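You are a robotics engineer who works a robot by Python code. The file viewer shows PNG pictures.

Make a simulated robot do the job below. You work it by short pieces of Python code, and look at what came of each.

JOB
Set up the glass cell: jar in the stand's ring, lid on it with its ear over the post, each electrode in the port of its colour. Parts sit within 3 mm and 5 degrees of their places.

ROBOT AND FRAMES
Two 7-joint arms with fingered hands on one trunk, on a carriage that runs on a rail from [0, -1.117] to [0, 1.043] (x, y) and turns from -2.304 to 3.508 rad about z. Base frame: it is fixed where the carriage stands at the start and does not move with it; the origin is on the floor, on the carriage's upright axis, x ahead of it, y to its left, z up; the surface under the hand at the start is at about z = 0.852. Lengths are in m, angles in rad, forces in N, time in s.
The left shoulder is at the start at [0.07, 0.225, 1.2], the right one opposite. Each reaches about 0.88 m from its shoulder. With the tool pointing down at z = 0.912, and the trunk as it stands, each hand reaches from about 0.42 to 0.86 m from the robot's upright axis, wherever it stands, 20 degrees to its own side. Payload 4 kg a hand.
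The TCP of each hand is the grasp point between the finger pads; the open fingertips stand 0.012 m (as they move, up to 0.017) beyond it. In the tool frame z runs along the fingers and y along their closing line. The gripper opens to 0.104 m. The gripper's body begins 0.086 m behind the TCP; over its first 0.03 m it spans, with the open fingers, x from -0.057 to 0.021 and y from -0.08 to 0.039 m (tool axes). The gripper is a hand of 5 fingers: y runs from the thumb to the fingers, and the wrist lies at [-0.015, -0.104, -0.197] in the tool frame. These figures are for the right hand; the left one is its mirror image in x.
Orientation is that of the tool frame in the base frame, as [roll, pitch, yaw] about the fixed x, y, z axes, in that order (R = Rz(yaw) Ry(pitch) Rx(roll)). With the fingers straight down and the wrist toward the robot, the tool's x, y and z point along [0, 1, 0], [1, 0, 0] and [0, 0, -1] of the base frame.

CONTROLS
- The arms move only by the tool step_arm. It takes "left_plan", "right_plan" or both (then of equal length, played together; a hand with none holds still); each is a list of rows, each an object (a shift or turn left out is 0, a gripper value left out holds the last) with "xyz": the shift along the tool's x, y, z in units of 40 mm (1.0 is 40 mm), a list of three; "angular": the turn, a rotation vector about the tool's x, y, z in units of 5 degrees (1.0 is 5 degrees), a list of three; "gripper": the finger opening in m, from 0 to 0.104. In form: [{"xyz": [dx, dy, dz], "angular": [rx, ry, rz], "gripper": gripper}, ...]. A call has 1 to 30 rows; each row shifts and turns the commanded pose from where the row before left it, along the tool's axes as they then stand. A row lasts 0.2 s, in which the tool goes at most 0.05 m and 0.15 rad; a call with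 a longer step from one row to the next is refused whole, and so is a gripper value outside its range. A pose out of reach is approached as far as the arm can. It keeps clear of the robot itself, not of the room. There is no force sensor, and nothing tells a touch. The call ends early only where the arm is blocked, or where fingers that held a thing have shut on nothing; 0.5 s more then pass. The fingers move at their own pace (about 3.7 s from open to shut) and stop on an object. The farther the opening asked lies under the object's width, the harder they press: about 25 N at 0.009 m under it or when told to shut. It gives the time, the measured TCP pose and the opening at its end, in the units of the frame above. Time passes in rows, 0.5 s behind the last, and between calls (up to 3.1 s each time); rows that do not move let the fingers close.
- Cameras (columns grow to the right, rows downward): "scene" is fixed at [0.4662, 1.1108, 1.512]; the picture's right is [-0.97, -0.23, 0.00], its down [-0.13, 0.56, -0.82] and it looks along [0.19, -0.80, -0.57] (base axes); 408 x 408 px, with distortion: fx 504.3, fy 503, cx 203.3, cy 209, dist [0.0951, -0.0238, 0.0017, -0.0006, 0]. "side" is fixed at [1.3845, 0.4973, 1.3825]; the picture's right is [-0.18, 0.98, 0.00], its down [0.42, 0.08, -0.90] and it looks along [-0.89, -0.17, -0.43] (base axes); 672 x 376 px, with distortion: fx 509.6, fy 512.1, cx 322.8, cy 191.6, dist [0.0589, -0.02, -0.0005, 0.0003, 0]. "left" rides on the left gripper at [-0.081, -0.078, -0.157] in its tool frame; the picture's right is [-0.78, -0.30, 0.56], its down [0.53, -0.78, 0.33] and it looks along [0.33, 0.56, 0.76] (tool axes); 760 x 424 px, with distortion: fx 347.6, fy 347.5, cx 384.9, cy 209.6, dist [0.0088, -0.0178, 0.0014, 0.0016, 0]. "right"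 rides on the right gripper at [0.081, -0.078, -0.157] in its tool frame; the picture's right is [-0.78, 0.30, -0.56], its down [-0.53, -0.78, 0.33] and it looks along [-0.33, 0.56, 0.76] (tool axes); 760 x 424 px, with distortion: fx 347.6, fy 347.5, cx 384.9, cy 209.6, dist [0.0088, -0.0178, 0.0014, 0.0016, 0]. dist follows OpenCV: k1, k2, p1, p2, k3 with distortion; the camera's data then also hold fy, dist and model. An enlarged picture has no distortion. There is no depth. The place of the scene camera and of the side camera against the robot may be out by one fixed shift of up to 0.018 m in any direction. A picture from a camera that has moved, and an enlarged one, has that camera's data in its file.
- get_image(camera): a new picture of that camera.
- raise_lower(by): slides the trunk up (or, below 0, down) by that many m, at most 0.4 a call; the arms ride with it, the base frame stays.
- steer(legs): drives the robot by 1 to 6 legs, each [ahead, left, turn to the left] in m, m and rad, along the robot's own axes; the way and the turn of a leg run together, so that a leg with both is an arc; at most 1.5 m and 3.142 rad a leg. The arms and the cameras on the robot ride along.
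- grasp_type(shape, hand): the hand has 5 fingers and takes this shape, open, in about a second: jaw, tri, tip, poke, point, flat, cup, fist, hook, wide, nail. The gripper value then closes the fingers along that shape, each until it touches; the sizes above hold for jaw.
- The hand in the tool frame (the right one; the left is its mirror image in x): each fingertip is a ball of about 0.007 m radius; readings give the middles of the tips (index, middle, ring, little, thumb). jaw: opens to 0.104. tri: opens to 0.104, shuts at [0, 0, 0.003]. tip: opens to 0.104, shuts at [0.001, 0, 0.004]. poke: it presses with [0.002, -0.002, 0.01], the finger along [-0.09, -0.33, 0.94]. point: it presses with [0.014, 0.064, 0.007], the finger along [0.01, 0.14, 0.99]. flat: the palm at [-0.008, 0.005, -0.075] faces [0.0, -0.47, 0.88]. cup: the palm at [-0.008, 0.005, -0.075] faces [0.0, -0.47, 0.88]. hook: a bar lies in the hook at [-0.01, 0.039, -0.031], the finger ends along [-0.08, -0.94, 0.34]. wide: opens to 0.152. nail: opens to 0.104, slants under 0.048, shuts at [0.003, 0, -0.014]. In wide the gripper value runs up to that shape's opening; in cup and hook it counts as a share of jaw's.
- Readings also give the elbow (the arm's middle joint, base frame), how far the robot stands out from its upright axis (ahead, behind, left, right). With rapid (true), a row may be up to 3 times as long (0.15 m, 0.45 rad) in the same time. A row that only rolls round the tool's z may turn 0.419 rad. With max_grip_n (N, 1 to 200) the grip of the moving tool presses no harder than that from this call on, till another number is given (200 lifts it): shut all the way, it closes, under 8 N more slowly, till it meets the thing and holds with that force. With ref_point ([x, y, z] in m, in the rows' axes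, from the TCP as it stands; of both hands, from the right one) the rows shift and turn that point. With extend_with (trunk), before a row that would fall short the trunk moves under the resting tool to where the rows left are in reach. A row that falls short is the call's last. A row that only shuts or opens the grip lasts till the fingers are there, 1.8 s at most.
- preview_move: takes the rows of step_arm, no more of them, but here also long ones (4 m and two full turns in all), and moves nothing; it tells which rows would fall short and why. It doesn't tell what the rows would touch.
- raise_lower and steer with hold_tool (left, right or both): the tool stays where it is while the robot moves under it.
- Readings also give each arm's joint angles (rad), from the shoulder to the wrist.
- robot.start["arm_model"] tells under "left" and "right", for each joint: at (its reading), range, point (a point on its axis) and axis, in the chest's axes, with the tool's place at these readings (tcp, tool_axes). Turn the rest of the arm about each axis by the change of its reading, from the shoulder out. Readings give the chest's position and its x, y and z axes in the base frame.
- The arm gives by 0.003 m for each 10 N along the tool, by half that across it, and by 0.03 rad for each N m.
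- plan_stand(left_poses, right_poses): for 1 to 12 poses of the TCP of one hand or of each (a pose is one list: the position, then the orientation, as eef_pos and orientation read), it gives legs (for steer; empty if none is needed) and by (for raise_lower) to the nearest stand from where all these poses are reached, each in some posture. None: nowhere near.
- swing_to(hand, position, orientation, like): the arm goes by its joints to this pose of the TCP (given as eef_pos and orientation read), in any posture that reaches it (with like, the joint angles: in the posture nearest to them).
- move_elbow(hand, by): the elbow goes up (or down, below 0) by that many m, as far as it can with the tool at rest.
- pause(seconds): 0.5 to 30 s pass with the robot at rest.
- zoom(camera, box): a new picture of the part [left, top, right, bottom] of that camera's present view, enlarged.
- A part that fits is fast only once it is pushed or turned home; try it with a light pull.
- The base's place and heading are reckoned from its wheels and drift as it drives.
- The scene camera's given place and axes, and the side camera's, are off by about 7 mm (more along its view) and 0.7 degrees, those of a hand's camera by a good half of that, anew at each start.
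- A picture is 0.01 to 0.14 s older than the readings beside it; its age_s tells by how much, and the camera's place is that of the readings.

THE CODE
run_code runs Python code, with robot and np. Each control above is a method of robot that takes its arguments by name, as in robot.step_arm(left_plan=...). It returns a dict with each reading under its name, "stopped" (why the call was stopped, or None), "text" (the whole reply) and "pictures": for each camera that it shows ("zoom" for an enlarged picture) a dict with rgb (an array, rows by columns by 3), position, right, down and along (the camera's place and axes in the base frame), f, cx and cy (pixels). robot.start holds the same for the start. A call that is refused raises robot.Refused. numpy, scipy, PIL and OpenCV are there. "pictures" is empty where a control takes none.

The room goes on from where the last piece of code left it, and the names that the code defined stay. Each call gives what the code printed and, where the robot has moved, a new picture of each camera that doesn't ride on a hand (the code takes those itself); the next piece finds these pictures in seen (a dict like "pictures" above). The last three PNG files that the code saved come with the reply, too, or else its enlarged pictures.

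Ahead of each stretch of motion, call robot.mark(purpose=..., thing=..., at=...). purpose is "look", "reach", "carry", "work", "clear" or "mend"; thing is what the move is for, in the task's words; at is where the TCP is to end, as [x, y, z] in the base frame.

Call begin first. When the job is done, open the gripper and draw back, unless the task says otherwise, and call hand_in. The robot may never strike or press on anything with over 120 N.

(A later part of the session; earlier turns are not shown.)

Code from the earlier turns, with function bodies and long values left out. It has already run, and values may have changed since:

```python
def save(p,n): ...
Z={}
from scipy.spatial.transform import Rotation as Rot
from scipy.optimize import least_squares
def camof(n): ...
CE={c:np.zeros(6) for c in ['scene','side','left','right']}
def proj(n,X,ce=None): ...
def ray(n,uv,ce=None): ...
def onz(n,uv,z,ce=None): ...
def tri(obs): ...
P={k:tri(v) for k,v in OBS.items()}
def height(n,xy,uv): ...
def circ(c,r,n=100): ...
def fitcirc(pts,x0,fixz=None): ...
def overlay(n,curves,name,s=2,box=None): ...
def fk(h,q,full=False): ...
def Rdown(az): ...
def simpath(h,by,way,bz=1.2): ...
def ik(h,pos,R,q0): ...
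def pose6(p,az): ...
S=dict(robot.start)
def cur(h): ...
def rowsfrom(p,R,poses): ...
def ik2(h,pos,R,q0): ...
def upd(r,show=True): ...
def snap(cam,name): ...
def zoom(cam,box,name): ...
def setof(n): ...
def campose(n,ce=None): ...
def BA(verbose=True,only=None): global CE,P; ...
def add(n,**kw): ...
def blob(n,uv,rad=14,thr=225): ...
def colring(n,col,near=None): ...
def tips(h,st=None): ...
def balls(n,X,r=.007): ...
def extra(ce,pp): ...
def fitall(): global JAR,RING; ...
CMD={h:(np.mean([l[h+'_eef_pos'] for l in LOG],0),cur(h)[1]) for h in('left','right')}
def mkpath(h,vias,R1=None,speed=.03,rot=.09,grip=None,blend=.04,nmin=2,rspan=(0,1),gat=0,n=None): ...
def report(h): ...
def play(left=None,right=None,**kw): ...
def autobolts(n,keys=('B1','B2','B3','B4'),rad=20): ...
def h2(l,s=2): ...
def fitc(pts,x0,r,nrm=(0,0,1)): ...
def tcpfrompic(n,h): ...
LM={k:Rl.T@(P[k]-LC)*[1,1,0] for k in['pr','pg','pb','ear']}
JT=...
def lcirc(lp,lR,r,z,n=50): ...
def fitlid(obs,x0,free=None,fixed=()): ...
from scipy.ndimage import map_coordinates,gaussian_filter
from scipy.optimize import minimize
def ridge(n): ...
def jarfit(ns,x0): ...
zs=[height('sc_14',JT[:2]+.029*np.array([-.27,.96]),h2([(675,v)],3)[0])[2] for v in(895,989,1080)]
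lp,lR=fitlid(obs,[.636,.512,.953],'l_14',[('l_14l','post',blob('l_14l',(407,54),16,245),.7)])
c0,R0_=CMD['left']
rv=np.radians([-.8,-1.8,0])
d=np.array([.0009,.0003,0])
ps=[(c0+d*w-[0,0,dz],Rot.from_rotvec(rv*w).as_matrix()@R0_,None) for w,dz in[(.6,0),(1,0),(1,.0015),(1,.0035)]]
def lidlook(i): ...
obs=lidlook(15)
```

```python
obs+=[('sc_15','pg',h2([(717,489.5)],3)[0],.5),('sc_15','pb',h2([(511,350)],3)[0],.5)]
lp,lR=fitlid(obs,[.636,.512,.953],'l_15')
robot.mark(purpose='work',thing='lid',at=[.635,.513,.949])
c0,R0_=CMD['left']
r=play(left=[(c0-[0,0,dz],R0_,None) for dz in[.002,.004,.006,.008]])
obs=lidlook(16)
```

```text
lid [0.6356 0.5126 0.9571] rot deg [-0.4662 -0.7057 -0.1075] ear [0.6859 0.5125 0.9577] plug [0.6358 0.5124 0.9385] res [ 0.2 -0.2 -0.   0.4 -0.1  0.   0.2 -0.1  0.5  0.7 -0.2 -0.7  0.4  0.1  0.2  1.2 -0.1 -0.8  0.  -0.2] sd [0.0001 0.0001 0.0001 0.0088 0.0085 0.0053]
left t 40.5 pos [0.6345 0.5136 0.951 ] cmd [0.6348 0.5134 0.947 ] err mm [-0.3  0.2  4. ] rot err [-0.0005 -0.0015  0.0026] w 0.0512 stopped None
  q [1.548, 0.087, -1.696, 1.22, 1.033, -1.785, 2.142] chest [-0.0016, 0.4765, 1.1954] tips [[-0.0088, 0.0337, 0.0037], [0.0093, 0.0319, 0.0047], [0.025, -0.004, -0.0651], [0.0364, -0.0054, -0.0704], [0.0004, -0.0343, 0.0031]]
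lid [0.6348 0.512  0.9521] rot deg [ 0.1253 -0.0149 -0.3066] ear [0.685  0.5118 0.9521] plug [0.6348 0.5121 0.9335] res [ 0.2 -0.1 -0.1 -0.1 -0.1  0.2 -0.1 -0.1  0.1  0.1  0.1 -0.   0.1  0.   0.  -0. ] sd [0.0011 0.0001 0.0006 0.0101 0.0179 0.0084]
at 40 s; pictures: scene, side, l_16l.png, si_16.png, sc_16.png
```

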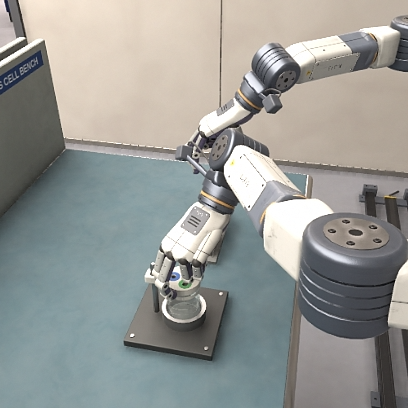

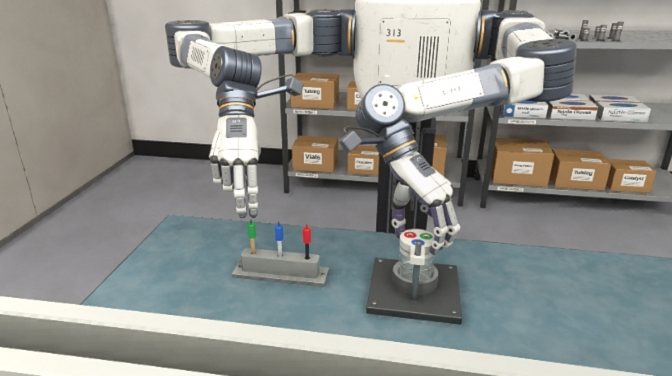

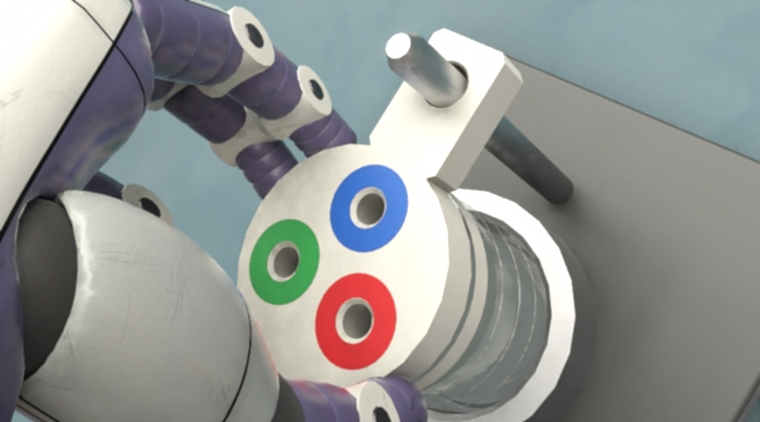

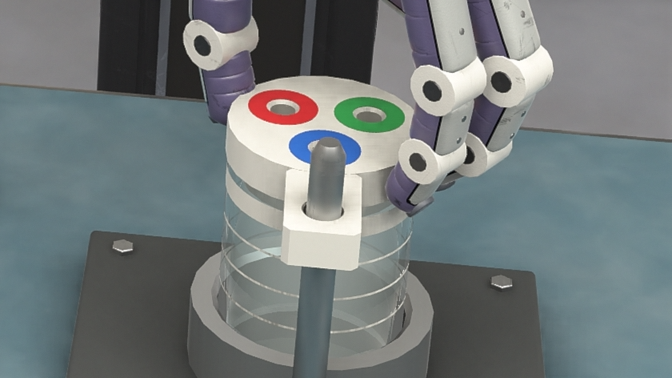

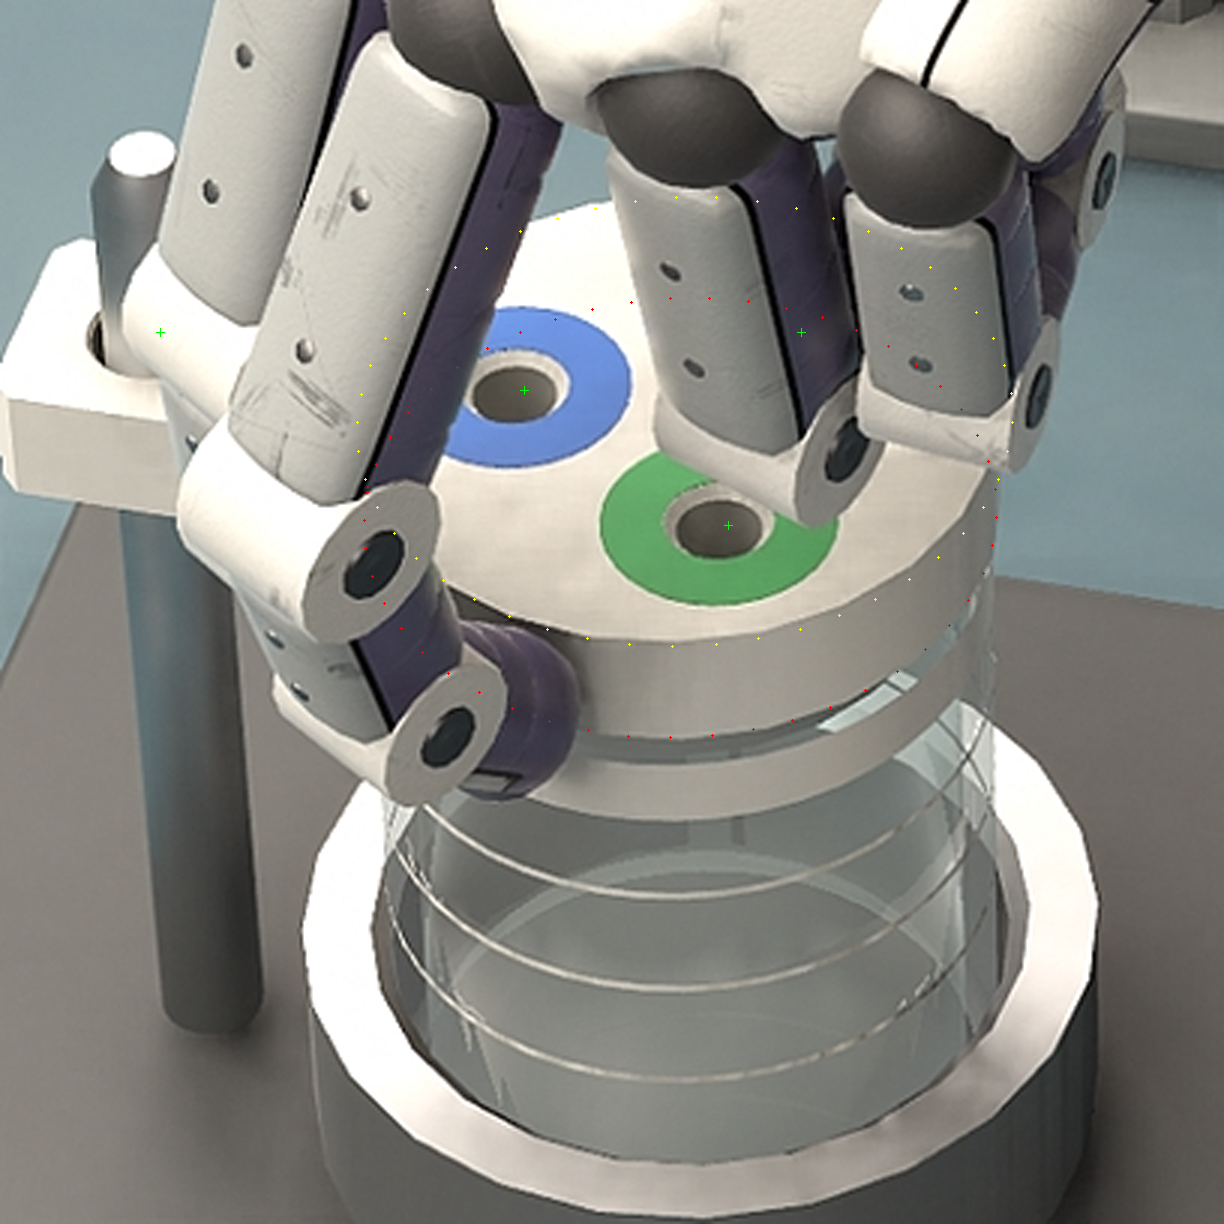

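```python
Z['sc_full']=seen['scene'];Z['si_full']=seen['side']
def armview(h,q):
    p,R,pts=fk(h,q,True);o=np.array(S['chest position']);c,Rc=campose('sc_full')
    return [(np.round(proj('sc_full',x+o)[0]).tolist(),round(.065*504/np.dot(x+o-c,Rc[:,2]))) for x in[pts[3],pts[4],pts[5],pts[6],p]]
print(armview('left',S['left_joint angles']))
for t,az in[([.55,.92,1.0],0),([.58,.95,1.0],10),([.55,1.0,1.02],15),([.62,.92,.98],10)]:
    q=np.array(S['left_joint angles'])
    for s in np.linspace(0,1,6)[1:]: q,e,m=ik2('left',np.array([.635,.513,1.02])*(1-s)+s*np.array(t)-S['chest position'],Rdown(59+(az-59)*s),q)
    print(t,az,np.round(q,2),armview('left',q))
```

```text
[([348.0, 273.0], 66), ([290.0, 225.0], 56), ([239.0, 157.0], 42), ([223.0, 189.0], 42), ([183.0, 279.0], 39)]
[0.55, 0.92, 1.0] 0 [ 1.96  1.4  -2.    1.79  1.34 -0.92  0.48] [([953.0, 783.0], 186), ([813.0, 812.0], 154), ([295.0, 490.0], 102), ([239.0, 513.0], 93), ([157.0, 563.0], 70)]
[0.58, 0.95, 1.0] 10 [ 1.95  1.32 -2.02  1.66  1.29 -0.93  0.63] [([1004.0, 828.0], 181), ([748.0, 788.0], 153), ([245.0, 499.0], 103), ([193.0, 531.0], 95), ([112.0, 596.0], 73)]
[0.55, 1.0, 1.02] 15 [ 2.04  1.44 -2.02  1.67  1.3  -1.01  0.57] [([886.0, 722.0], 190), ([880.0, 881.0], 170), ([292.0, 577.0], 122), ([226.0, 615.0], 112), ([122.0, 680.0], 84)]
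[0.62, 0.92, 0.98] 10 [ 1.86  1.18 -2.01  1.57  1.27 -0.87  0.71] [([924.0, 798.0], 162), ([592.0, 680.0], 135), ([194.0, 455.0], 91), ([150.0, 486.0], 85), ([86.0, 554.0], 67)]
at 40 s; pictures: none, as the robot has not moved
```

```python
robot.mark(purpose='clear',thing='lid',at=[.56,.91,1.02])
c0,R0_=CMD['left']
r=play(left=[(c0+[0,0,.002],R0_,.074),(c0+[0,0,.002],R0_,.074)])
r=play(left=mkpath('left',[[c0[0],c0[1],1.03],[.56,.91,1.02]],Rdown(5),speed=.04,rspan=(.18,1),blend=.035))
zoom('scene',[145,250,215,320],'sc_17');zoom('side',[385,215,455,285],'si_17')
obs=[(n,'p'+c,colring(n,c,proj(n,lp+LM['p'+c])[0]),.5) for n in['sc_17','si_17'] for c in 'rgb' if (n,c)!=('si_17','b')]
lp,lR=fitlid(obs,[.636,.512,.953]);print(jarfit(['sc_17','si_17'],[.6357,.5124,.9197,.029,.012]))
```

```text
left t 41.3 pos [0.6341 0.5138 0.9476] cmd [0.6348 0.5134 0.949 ] err mm [-0.7  0.4 -1.4] rot err [0.0003 0.0038 0.0016] w 0.0757 stopped None
  q [1.546, 0.087, -1.698, 1.223, 1.033, -1.785, 2.143] chest [-0.0013, 0.4748, 1.1953] tips [[-0.0089, 0.0439, 0.0036], [0.0086, 0.0428, 0.0032], [0.0246, -0.0059, -0.0631], [0.0369, -0.0069, -0.0675], [0.0002, -0.0457, 0.0028]]
left t 45.3 pos [0.5573 0.9111 1.0198] cmd [0.56 0.91 1.02] err mm [-2.7  1.1 -0.2] rot err [-0.0025 -0.0058 -0.0001] w 0.0763 stopped None
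  q [1.703, 1.377, -1.66, 1.808, 1.257, -1.045, 0.602] chest [-0.0016, 0.4749, 1.1955] tips [[-0.0089, 0.0439, 0.0036], [0.0091, 0.0437, 0.004], [0.0246, -0.0066, -0.0553], [0.0365, -0.0076, -0.062], [0.0002, -0.0457, 0.0028]]
lid [0.6356 0.5121 0.9526] rot deg [0.0818 0.19   0.1047] ear [0.6859 0.5122 0.9524] plug [0.6356 0.5122 0.934 ] res [ 0.3 -0.5  0.2 -0.4  0.  -0.   0.2  0.4  0.4  0.4  0.   0.   0.   0.   0.   0. ] sd [0.0001 0.0001 0.0001 0.0071 0.0114 0.0068]
(array([0.6359, 0.5122, 0.9196, 0.0289, 0.012 ]), np.float64(-83.86644425433043))
at 45 s; pictures: scene, side, sc_17.png, si_17.png
```

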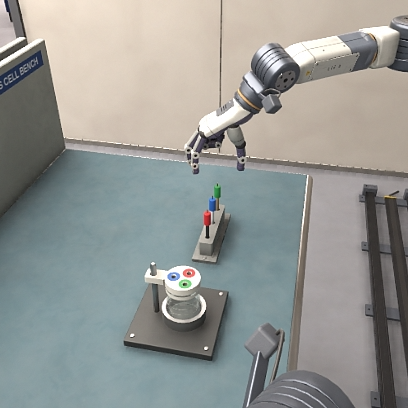

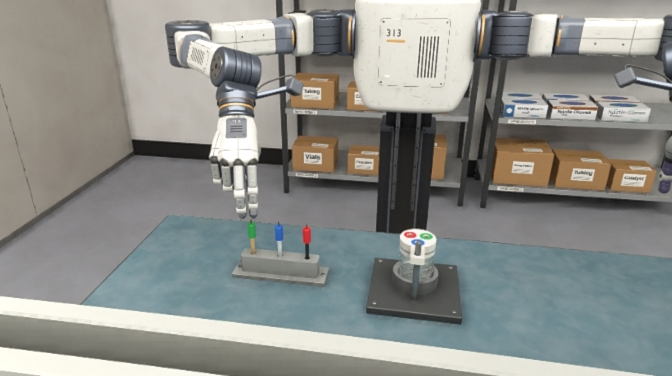

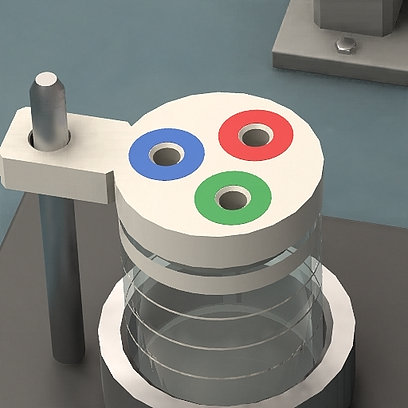

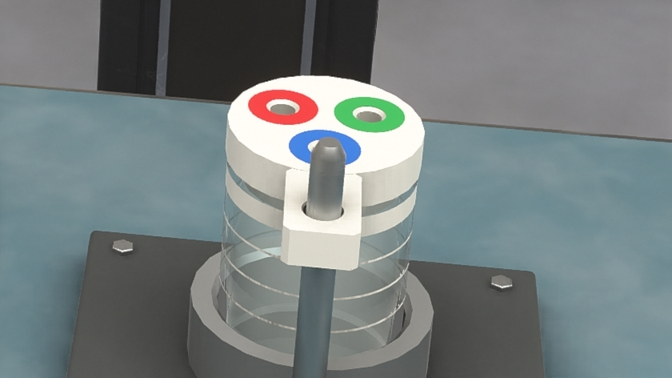

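```python
PORT={c:lp+lR@LM['p'+c] for c in 'rgb'};print(PORT)
EL={c:(P['t'+c]*.7+P['h'+c]*.3)[:2] for c in 'rgb'};print(EL)
for nm,uv in [('captop',(448,97)),('capbot',(449,156))]: print(nm,height('si_rack',P['hr'],uv))
g=np.r_[EL['g'],.9445]-Rdown(15)[:,1]*.001
robot.mark(purpose='reach',thing='green electrode',at=g.tolist())
r=play(right=mkpath('right',[g],Rdown(15),grip=.032,n=7))
def elook(i,c):
    sc,si,rr=f'sc_{i}',f'si_{i}',f'r_{i}e'
    u,v=proj('sc_full',c)[0];zoom('scene',[u-34,v-34,u+34,v+34],sc)
    u,v=proj('si_full',c)[0];zoom('side',[u-40,v-36,u+40,v+36],si)
    zoom('right',[290,200,450,340],rr);return sc,si,rr
for n in elook(18,g): overlay(n,balls(n,tips('right')[[0,1,4]])+[circ([*EL['g'],.9527],.007,20)],n+'.png')
```

```text
{'r': array([0.628 , 0.4989, 0.9526]), 'g': array([0.628 , 0.5253, 0.9526]), 'b': array([0.6509, 0.5122, 0.9525])}
{'r': array([0.6354, 0.3221]), 'g': array([0.6356, 0.2218]), 'b': array([0.6354, 0.2722])}
captop [0.6355 0.3222 0.9521]
capbot [0.6355 0.3221 0.9241]
right t 47.1 pos [0.6334 0.2214 0.9446] cmd [0.6346 0.2216 0.9445] err mm [-1.2 -0.2  0.1] rot err [ 0.0004 -0.0015 -0.0026] w 0.0326 stopped None
  q [1.473, 0.958, -1.595, 1.667, -1.981, 0.906, -2.548] chest [-0.0016, 0.4749, 1.1955] tips [[0.0088, 0.0229, 0.004], [-0.0088, 0.0231, 0.0041], [-0.0242, -0.007, -0.0554], [-0.0367, -0.0086, -0.0619], [0.0011, -0.0237, 0.002]]
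at 47 s; pictures: scene, side, sc_18.png, si_18.png, r_18e.png
```

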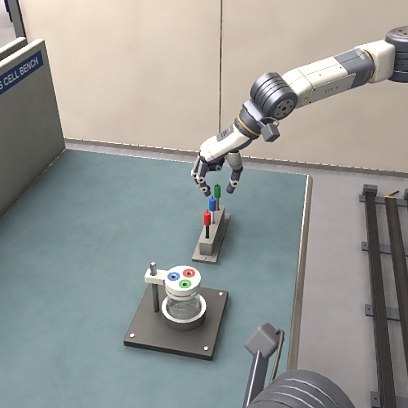

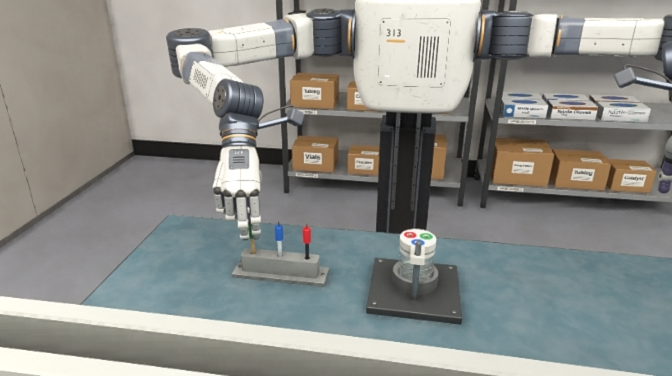

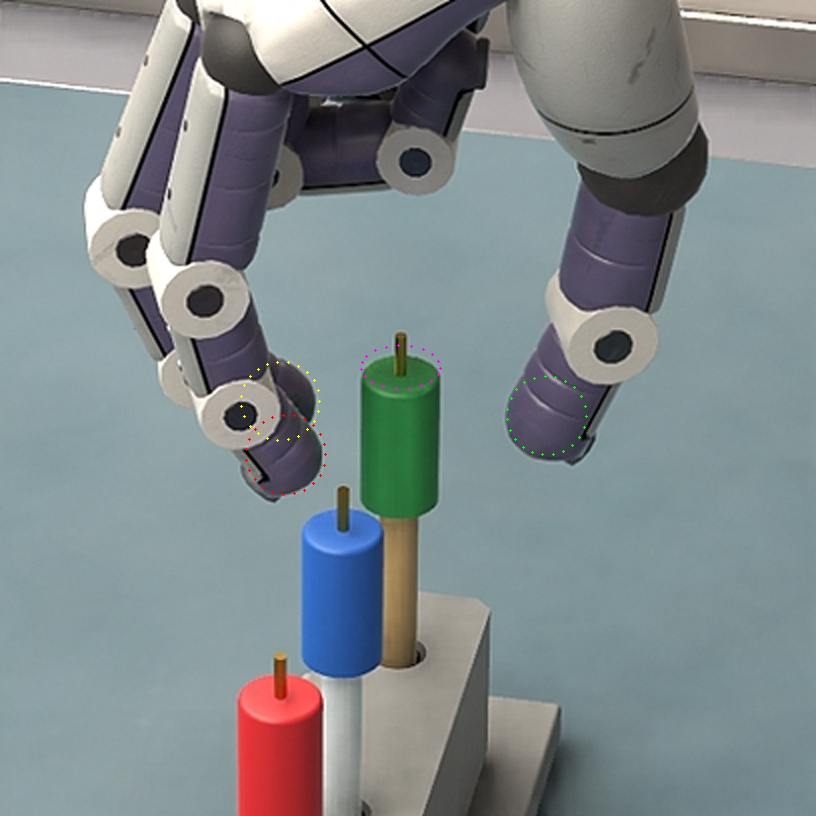

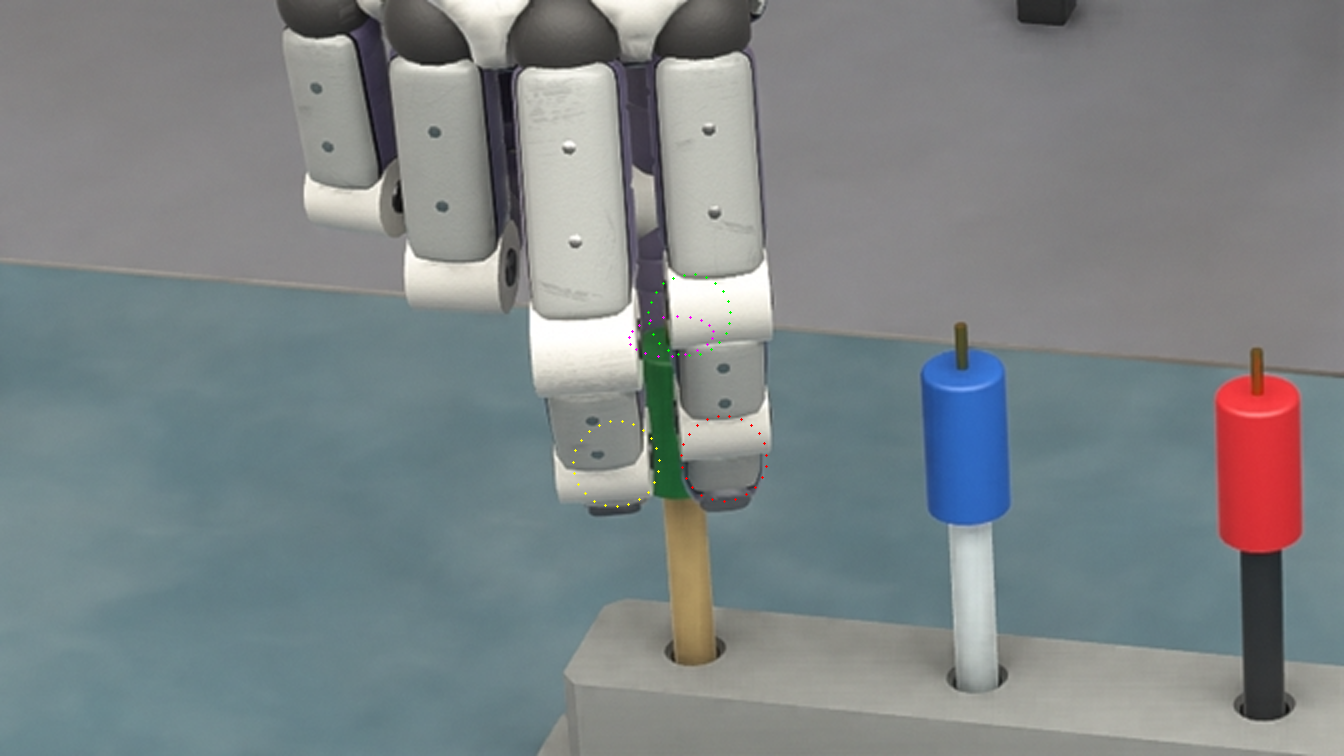

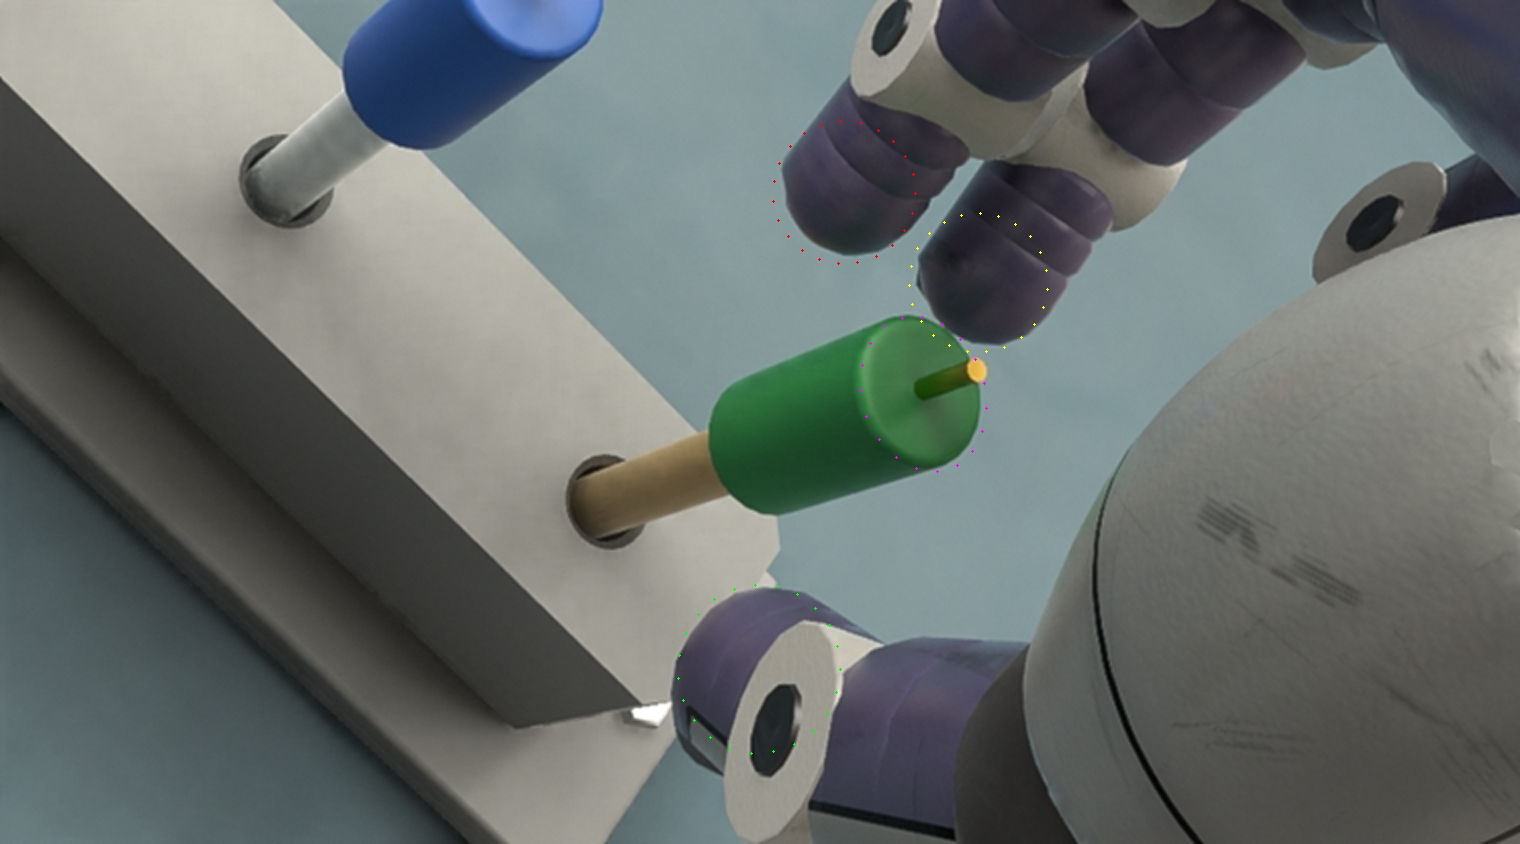

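```python
add('r_18e',tg=h2([(977,370)])[0],hg=h2([(607,501)])[0],hb=h2([(286,181)])[0])
r=play(right=[(*CMD['right'],0.0)],max_grip_n=10)
for n in elook(19,g): overlay(n,balls(n,tips('right')[[0,1,4]]),n+'.png')
```

```text
right t 49.1 pos [0.6334 0.2212 0.9446] cmd [0.6346 0.2216 0.9445] err mm [-1.2 -0.4  0.1] rot err [ 0.0004 -0.0015 -0.0026] w 0.0064 stopped None
  q [1.473, 0.958, -1.595, 1.667, -1.981, 0.906, -2.548] chest [-0.0014, 0.4748, 1.1955] tips [[0.0093, 0.009, 0.0037], [-0.009, 0.007, 0.0031], [-0.0249, -0.0068, -0.0603], [-0.0355, -0.0073, -0.0672], [0.001, -0.0121, 0.0032]]
at 49 s; pictures: scene, side, sc_19.png, si_19.png, r_19e.png
```

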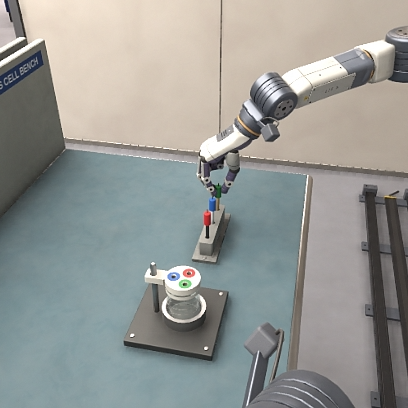

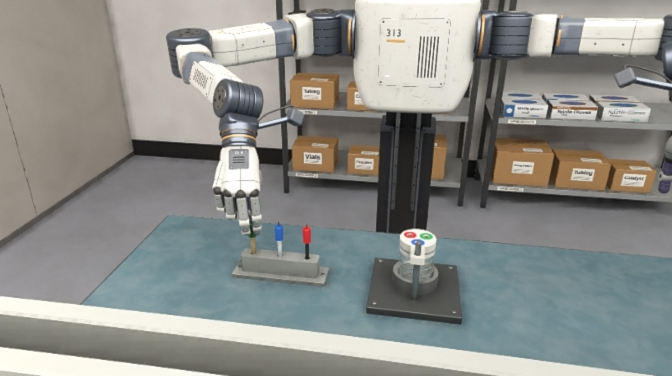

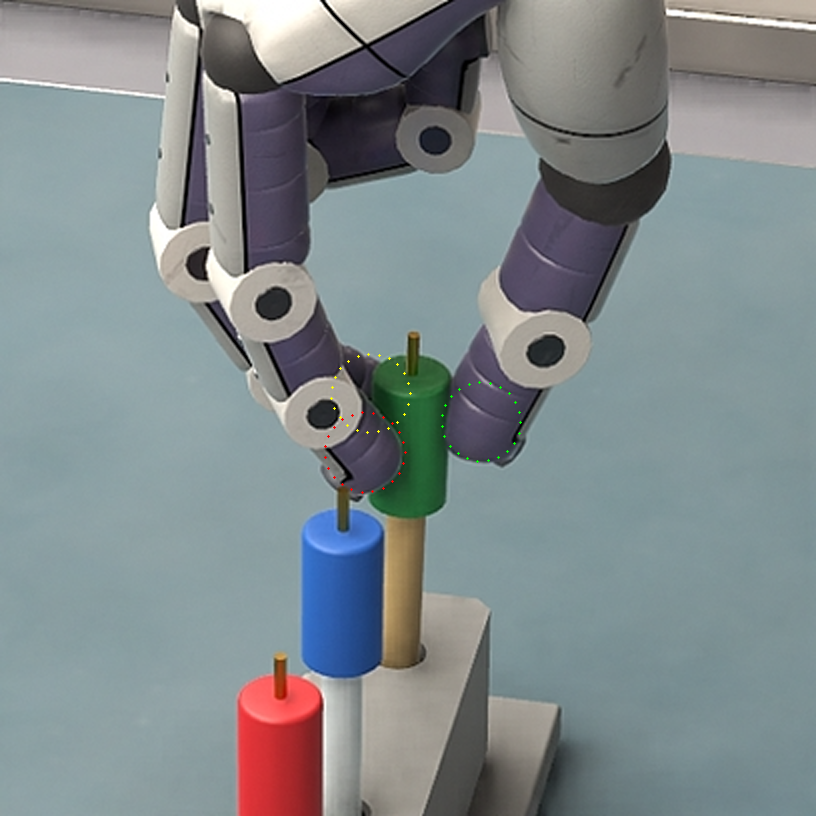

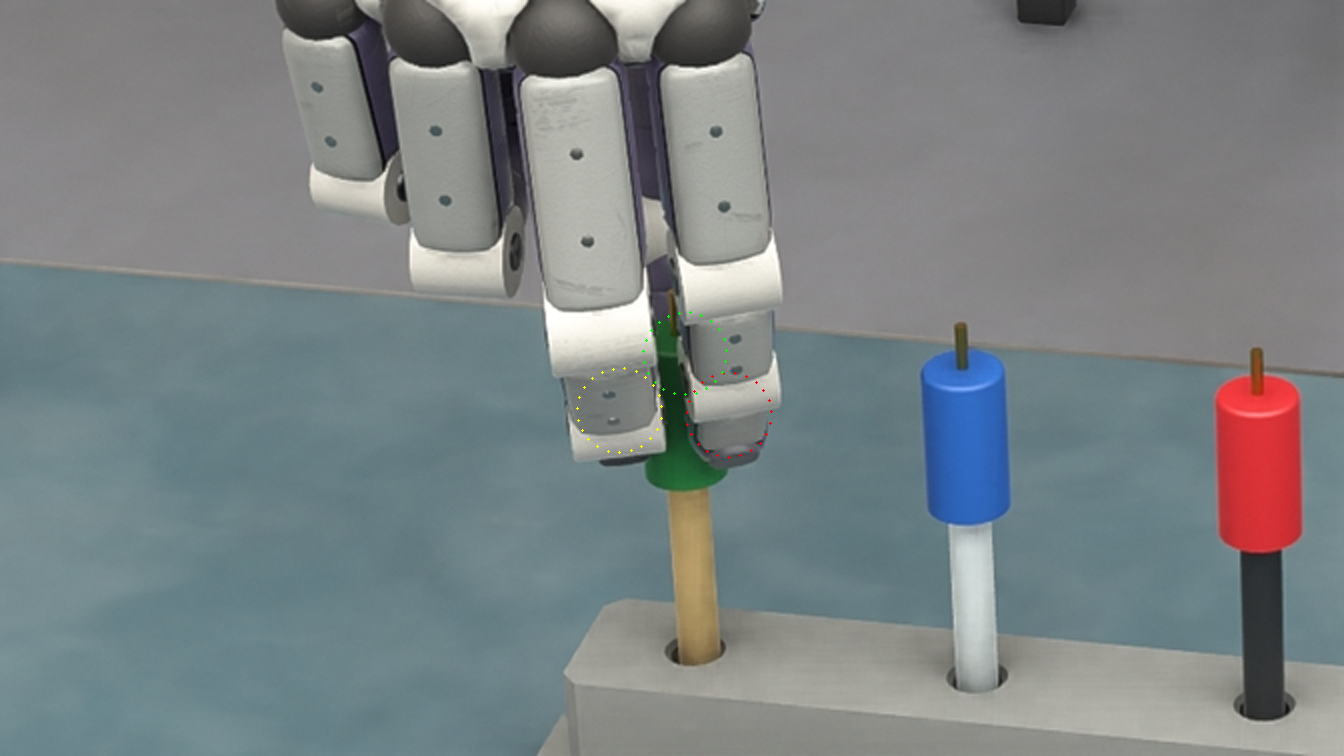

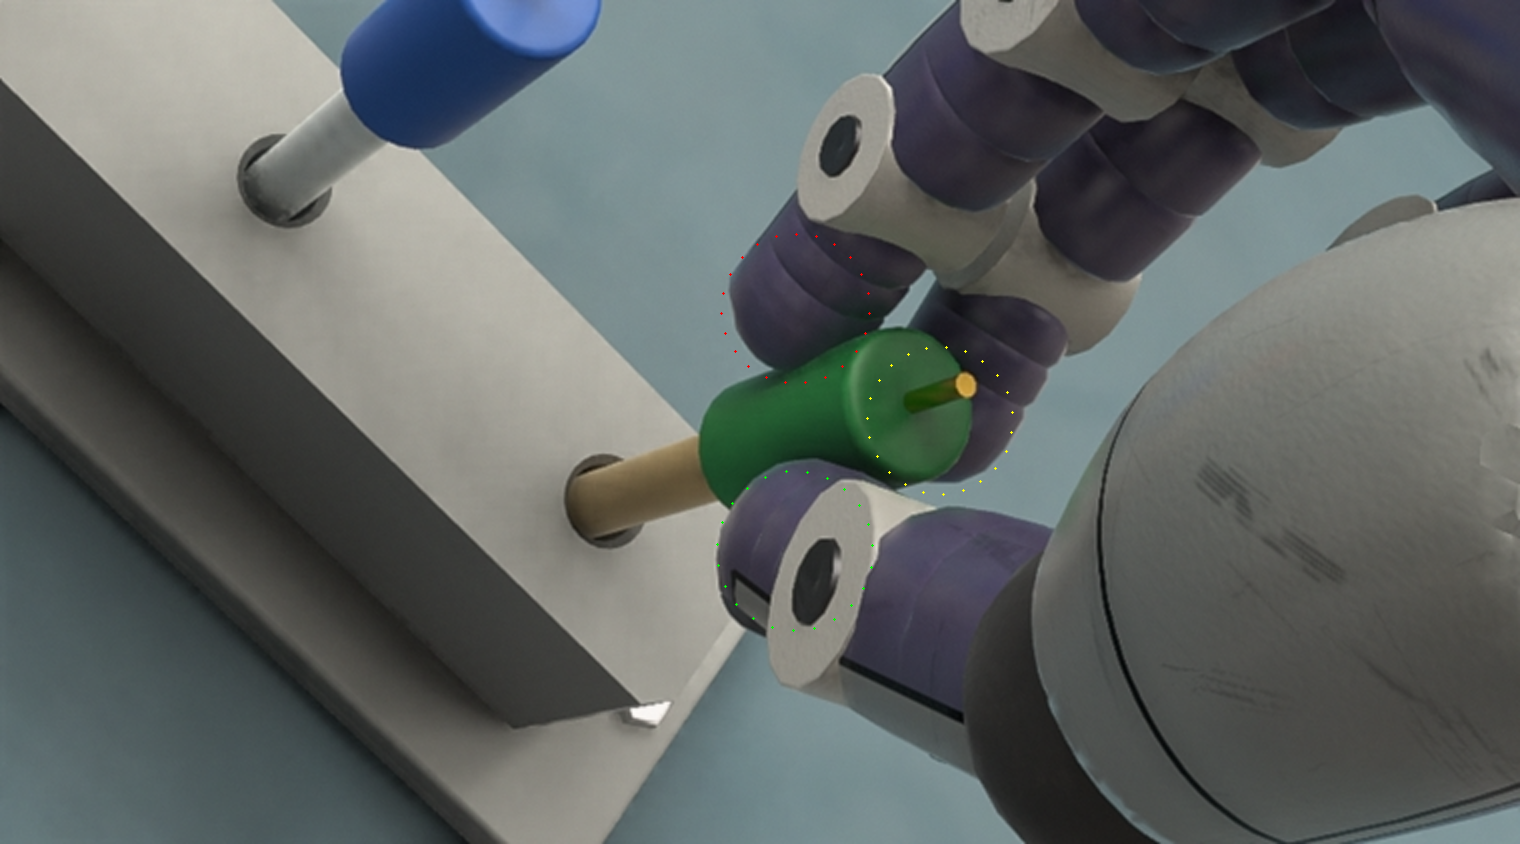

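```python
robot.mark(purpose='carry',thing='green electrode',at=[*map(float,PORT['g'][:2]),.973])
c0,R0_=CMD['right'];c=c0+[.0015,0,0]
def lift_carry(c,port,R1,zend,ztop=1.075):
    R0_=CMD['right'][1];keep=CMD['right']
    ps=[(c+[0,0,dz],R0_,None) for dz in[.004,.012,.022,.034,.048]]
    CMD['right']=(ps[-1][0],R0_)
    ps+=mkpath('right',[[c[0],c[1],ztop],[port[0],port[1],ztop],[port[0],port[1],zend]],R1,speed=.032,rspan=(.1,.9),blend=.025)
    CMD['right']=keep;return play(right=ps)
r=lift_carry(c,PORT['g'],Rdown(15),1.052)
def plook(i,port,zc=1.0):
    sc,si,rr=f'sc_{i}',f'si_{i}',f'r_{i}e';c=np.r_[port[:2],zc]
    u,v=proj('sc_full',c)[0];zoom('scene',[u-42,v-42,u+42,v+42],sc)
    u,v=proj('si_full',c)[0];zoom('side',[u-44,v-42,u+44,v+42],si)
    zoom('right',[270,220,420,335],rr);return sc,si,rr
for n in plook(20,PORT['g']): overlay(n,[np.array([PORT[k] for k in 'rgb'])],n+'.png')
```

```text
right t 53.7 pos [0.6266 0.5251 1.0532] cmd [0.628  0.5253 1.052 ] err mm [-1.4 -0.2  1.2] rot err [ 0.0004 -0.0015 -0.0026] w 0.0049 stopped None
  q [1.691, 0.25, -1.571, 1.471, -2.007, 1.255, -2.094] chest [-0.0014, 0.4746, 1.1949] tips [[0.0093, 0.009, 0.0037], [-0.0088, 0.0062, 0.0038], [-0.0254, -0.0046, -0.0654], [-0.0372, -0.007, -0.0707], [0.001, -0.0121, 0.0032]]
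at 54 s; pictures: scene, side, sc_20.png, si_20.png, r_20e.png
```

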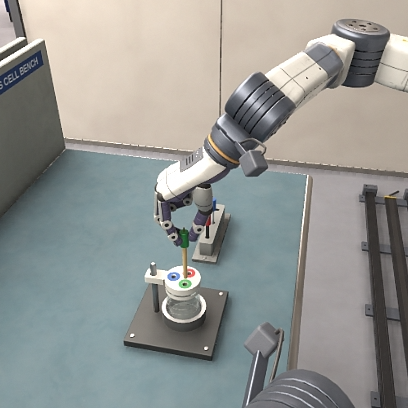

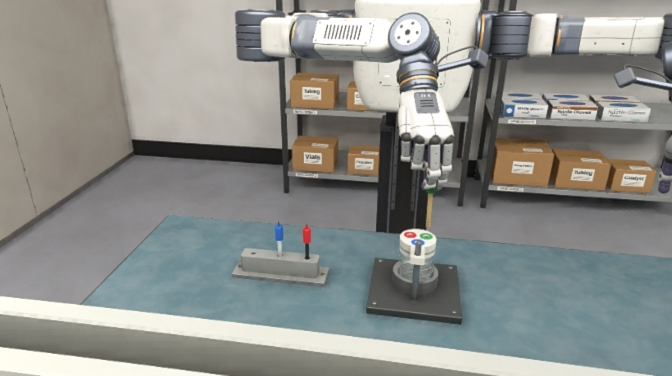

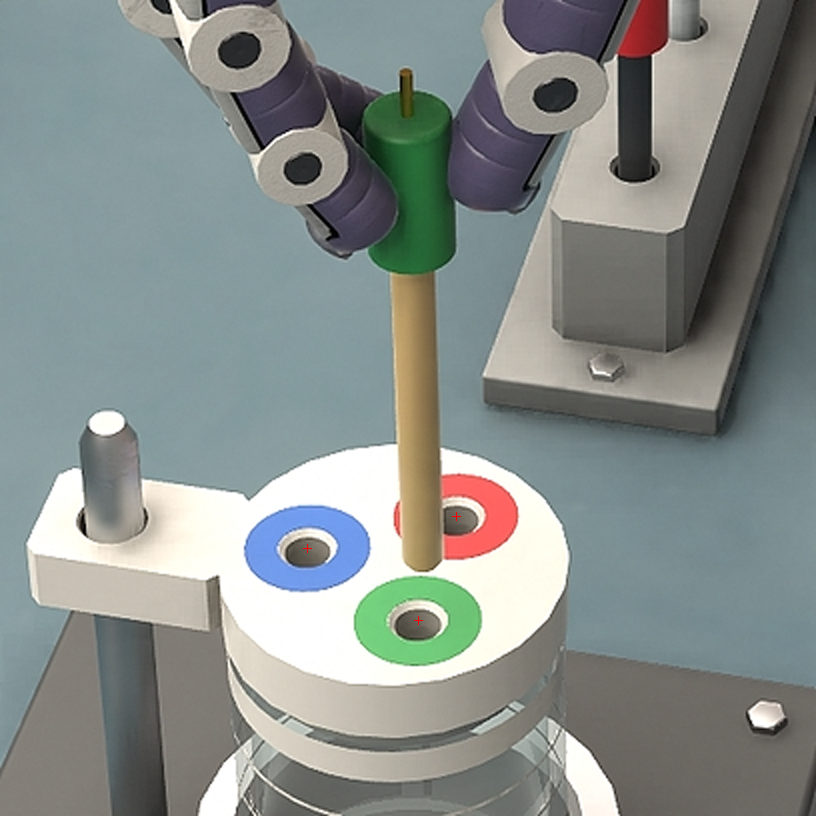

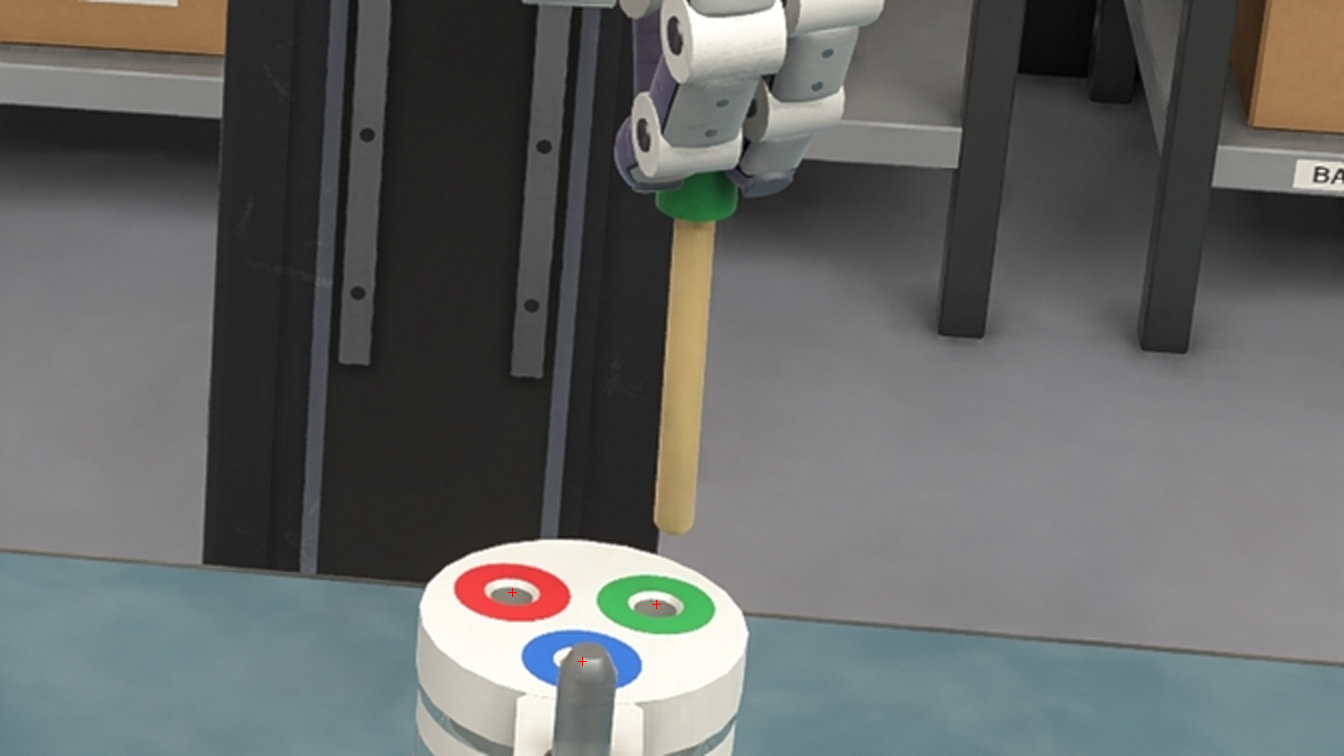

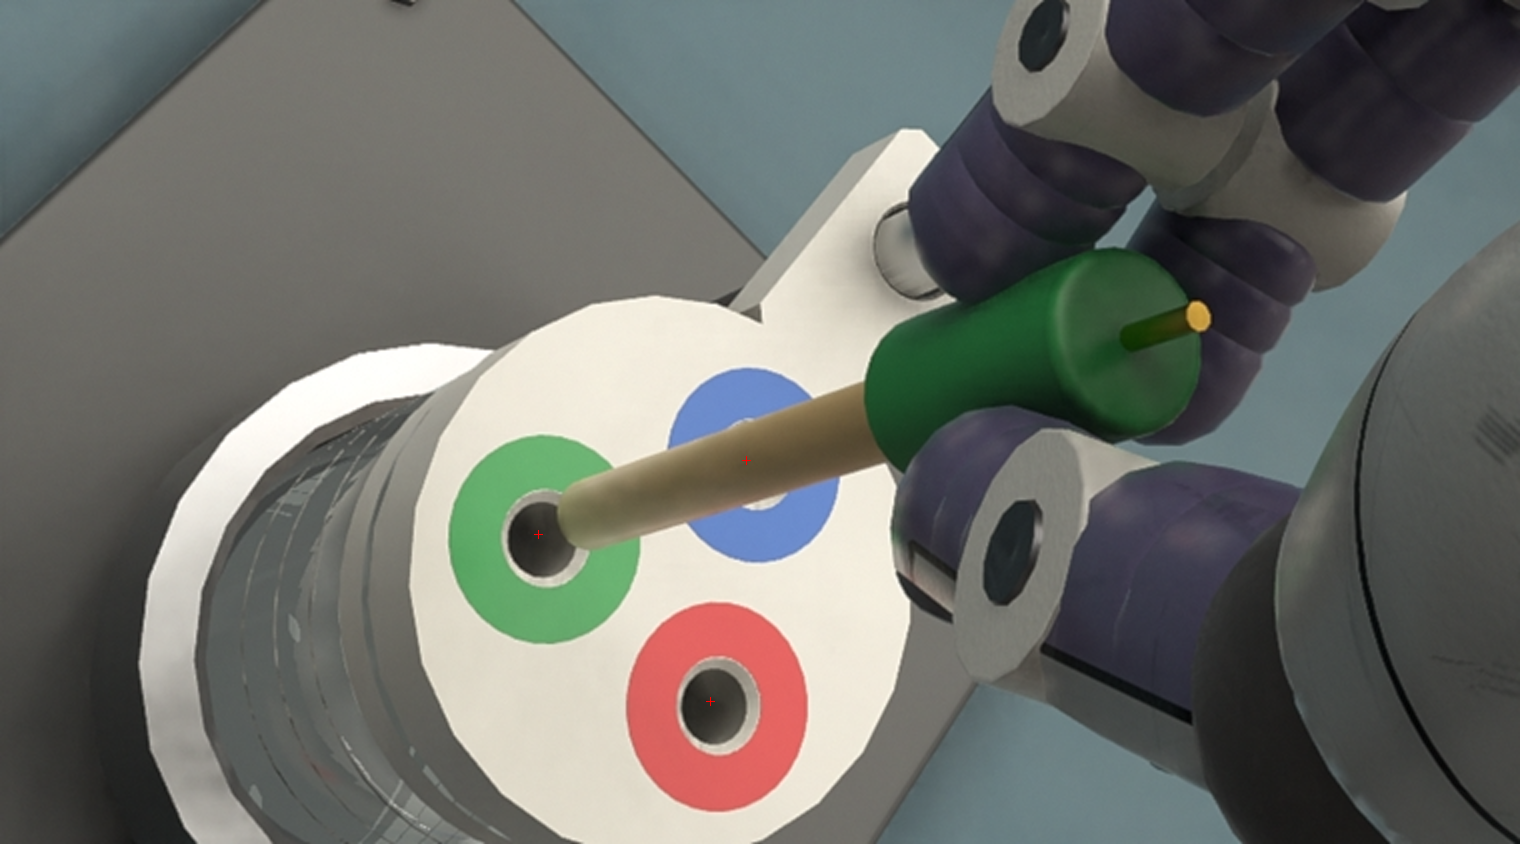

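```python
def rodedges(n,a,b,r=.0035,N=12):
    # refine a centre line given two rough pixel points
    a=np.array(a);b=np.array(b);d=(b-a)/np.linalg.norm(b-a);nr=np.array([-d[1],d[0]]);im=Z[n]['rgb'].astype(float);out=[]
    c,R=campose(n);w=r*Z[n]['f']/np.dot(np.array([.635,.512,.99])-c,R[:,2]);s=np.arange(-w-6,w+6,.1)
    for t in np.linspace(0,1,N):
        q=a+(b-a)*t;pr=np.mean([np.stack([map_coordinates(im[...,k],[(q+d*j)[1]+s*nr[1],(q+d*j)[0]+s*nr[0]],order=1) for k in range(3)],1) for j in(-1,0,1)],0)
        g=np.linalg.norm(np.gradient(gaussian_filter(pr,(5,0)),axis=0),axis=1)
        e=[s[np.argmax(g*(abs(s-sg*w)<2.5))] for sg in(-1,1)];out.append(q+nr*np.mean(e))
    return out
def fitrod(lines,port,tip=None):
    z0=port[2]
    def f(x):
        r=[]
        for n,l in lines.items():
            A,B=proj(n,np.array([[x[0],x[1],z0],[x[0]+.1*x[2],x[1]+.1*x[3],z0+.1]]));d=(B-A)/np.linalg.norm(B-A)
            r+=[d[0]*(q[1]-A[1])-d[1]*(q[0]-A[0]) for q in l]
        return r
    s=least_squares(f,[*port[:2],0,0],loss='soft_l1',f_scale=.4,x_scale=.01);x=s.x
    line=lambda z:np.array([x[0]+x[2]*(z-z0),x[1]+x[3]*(z-z0),z])
    print('at port level, off mm',(x[:2]-port[:2])*1e3,'slope',x[2:],'rms',np.std(s.fun))
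    if tip:
        for n,uv in tip: zs=np.arange(.9,1.1,.0002);print(' z',zs[np.argmin(np.linalg.norm(proj(n,np.array([line(z) for z in zs]))-uv,axis=1))])
    return x,line
L={'sc_20':rodedges('sc_20',*h2([(413,282),(422.5,545)])),'si_20':rodedges('si_20',*h2([(693.5,230),(674,512)]))}
x,line=fitrod(L,PORT['g'],[('sc_20',h2([(422.5,561)])[0]),('si_20',h2([(673.5,528)])[0]),('sc_20',h2([(405,71)])[0]),('sc_20',h2([(412,250)])[0])])
add('r_20e',Qr=colring('r_20e','r'),Qg=h2([(544.5,538.5)])[0]);add('sc_17',Qr=colring('sc_17','r'),Qg=colring('sc_17','g'));add('si_17',Qr=colring('si_17','r'),Qg=colring('si_17','g'))
print(proj('r_20e',np.array([line(.969),line(1.068)]))*2+.5+[6.5,4.5])
```

```text
at port level, off mm [-1.8355  2.1556] slope [ 0.0087 -0.022 ] rms 0.132777929524714
 z 0.9679999999999925
 z 0.9679999999999925
 z 1.0679999999999814
 z 1.0329999999999853
[[ 586.9667  516.205 ]
 [1195.3536  320.2523]]
at 54 s; pictures: none, as the robot has not moved
```

```python
def correct(x,line,port,dzs,ws,gain=1.):
    c0,R0_=CMD['right'];rv=np.array([x[3],-x[2],0])*gain
    pz=cur('right')[0][2];d=np.r_[port[:2]-x[:2],0]-np.cross(rv,[0,0,port[2]-pz]);print('shift',d,'rot',rv)
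    return play(right=[(c0+d*w-[0,0,dz],Rot.from_rotvec(rv*w).as_matrix()@R0_,None) for w,dz in zip(ws,dzs)])
r=correct(x,line,PORT['g'],[.003,.007,.011,.013],[.4,.8,1,1])
for n in plook(21,PORT['g'],.99): overlay(n,[np.array([PORT[k] for k in 'rgb'])],n+'.png')
```

```text
shift [0.001  0.0001 0.    ] rot [-0.022  -0.0087  0.    ]
right t 54.8 pos [0.6281 0.5245 1.0393] cmd [0.629  0.5254 1.039 ] err mm [-0.9 -0.9  0.3] rot err [ 0.0024  0.0008 -0.0016] w 0.0049 stopped None
  q [1.677, 0.237, -1.593, 1.464, -2.032, 1.248, -2.087] chest [-0.0015, 0.4747, 1.1948] tips [[0.0093, 0.009, 0.0037], [-0.0088, 0.0062, 0.0038], [-0.0254, -0.0046, -0.0654], [-0.0372, -0.007, -0.0707], [0.001, -0.0121, 0.0032]]
at 55 s; pictures: scene, side, sc_21.png, si_21.png, r_21e.png
```

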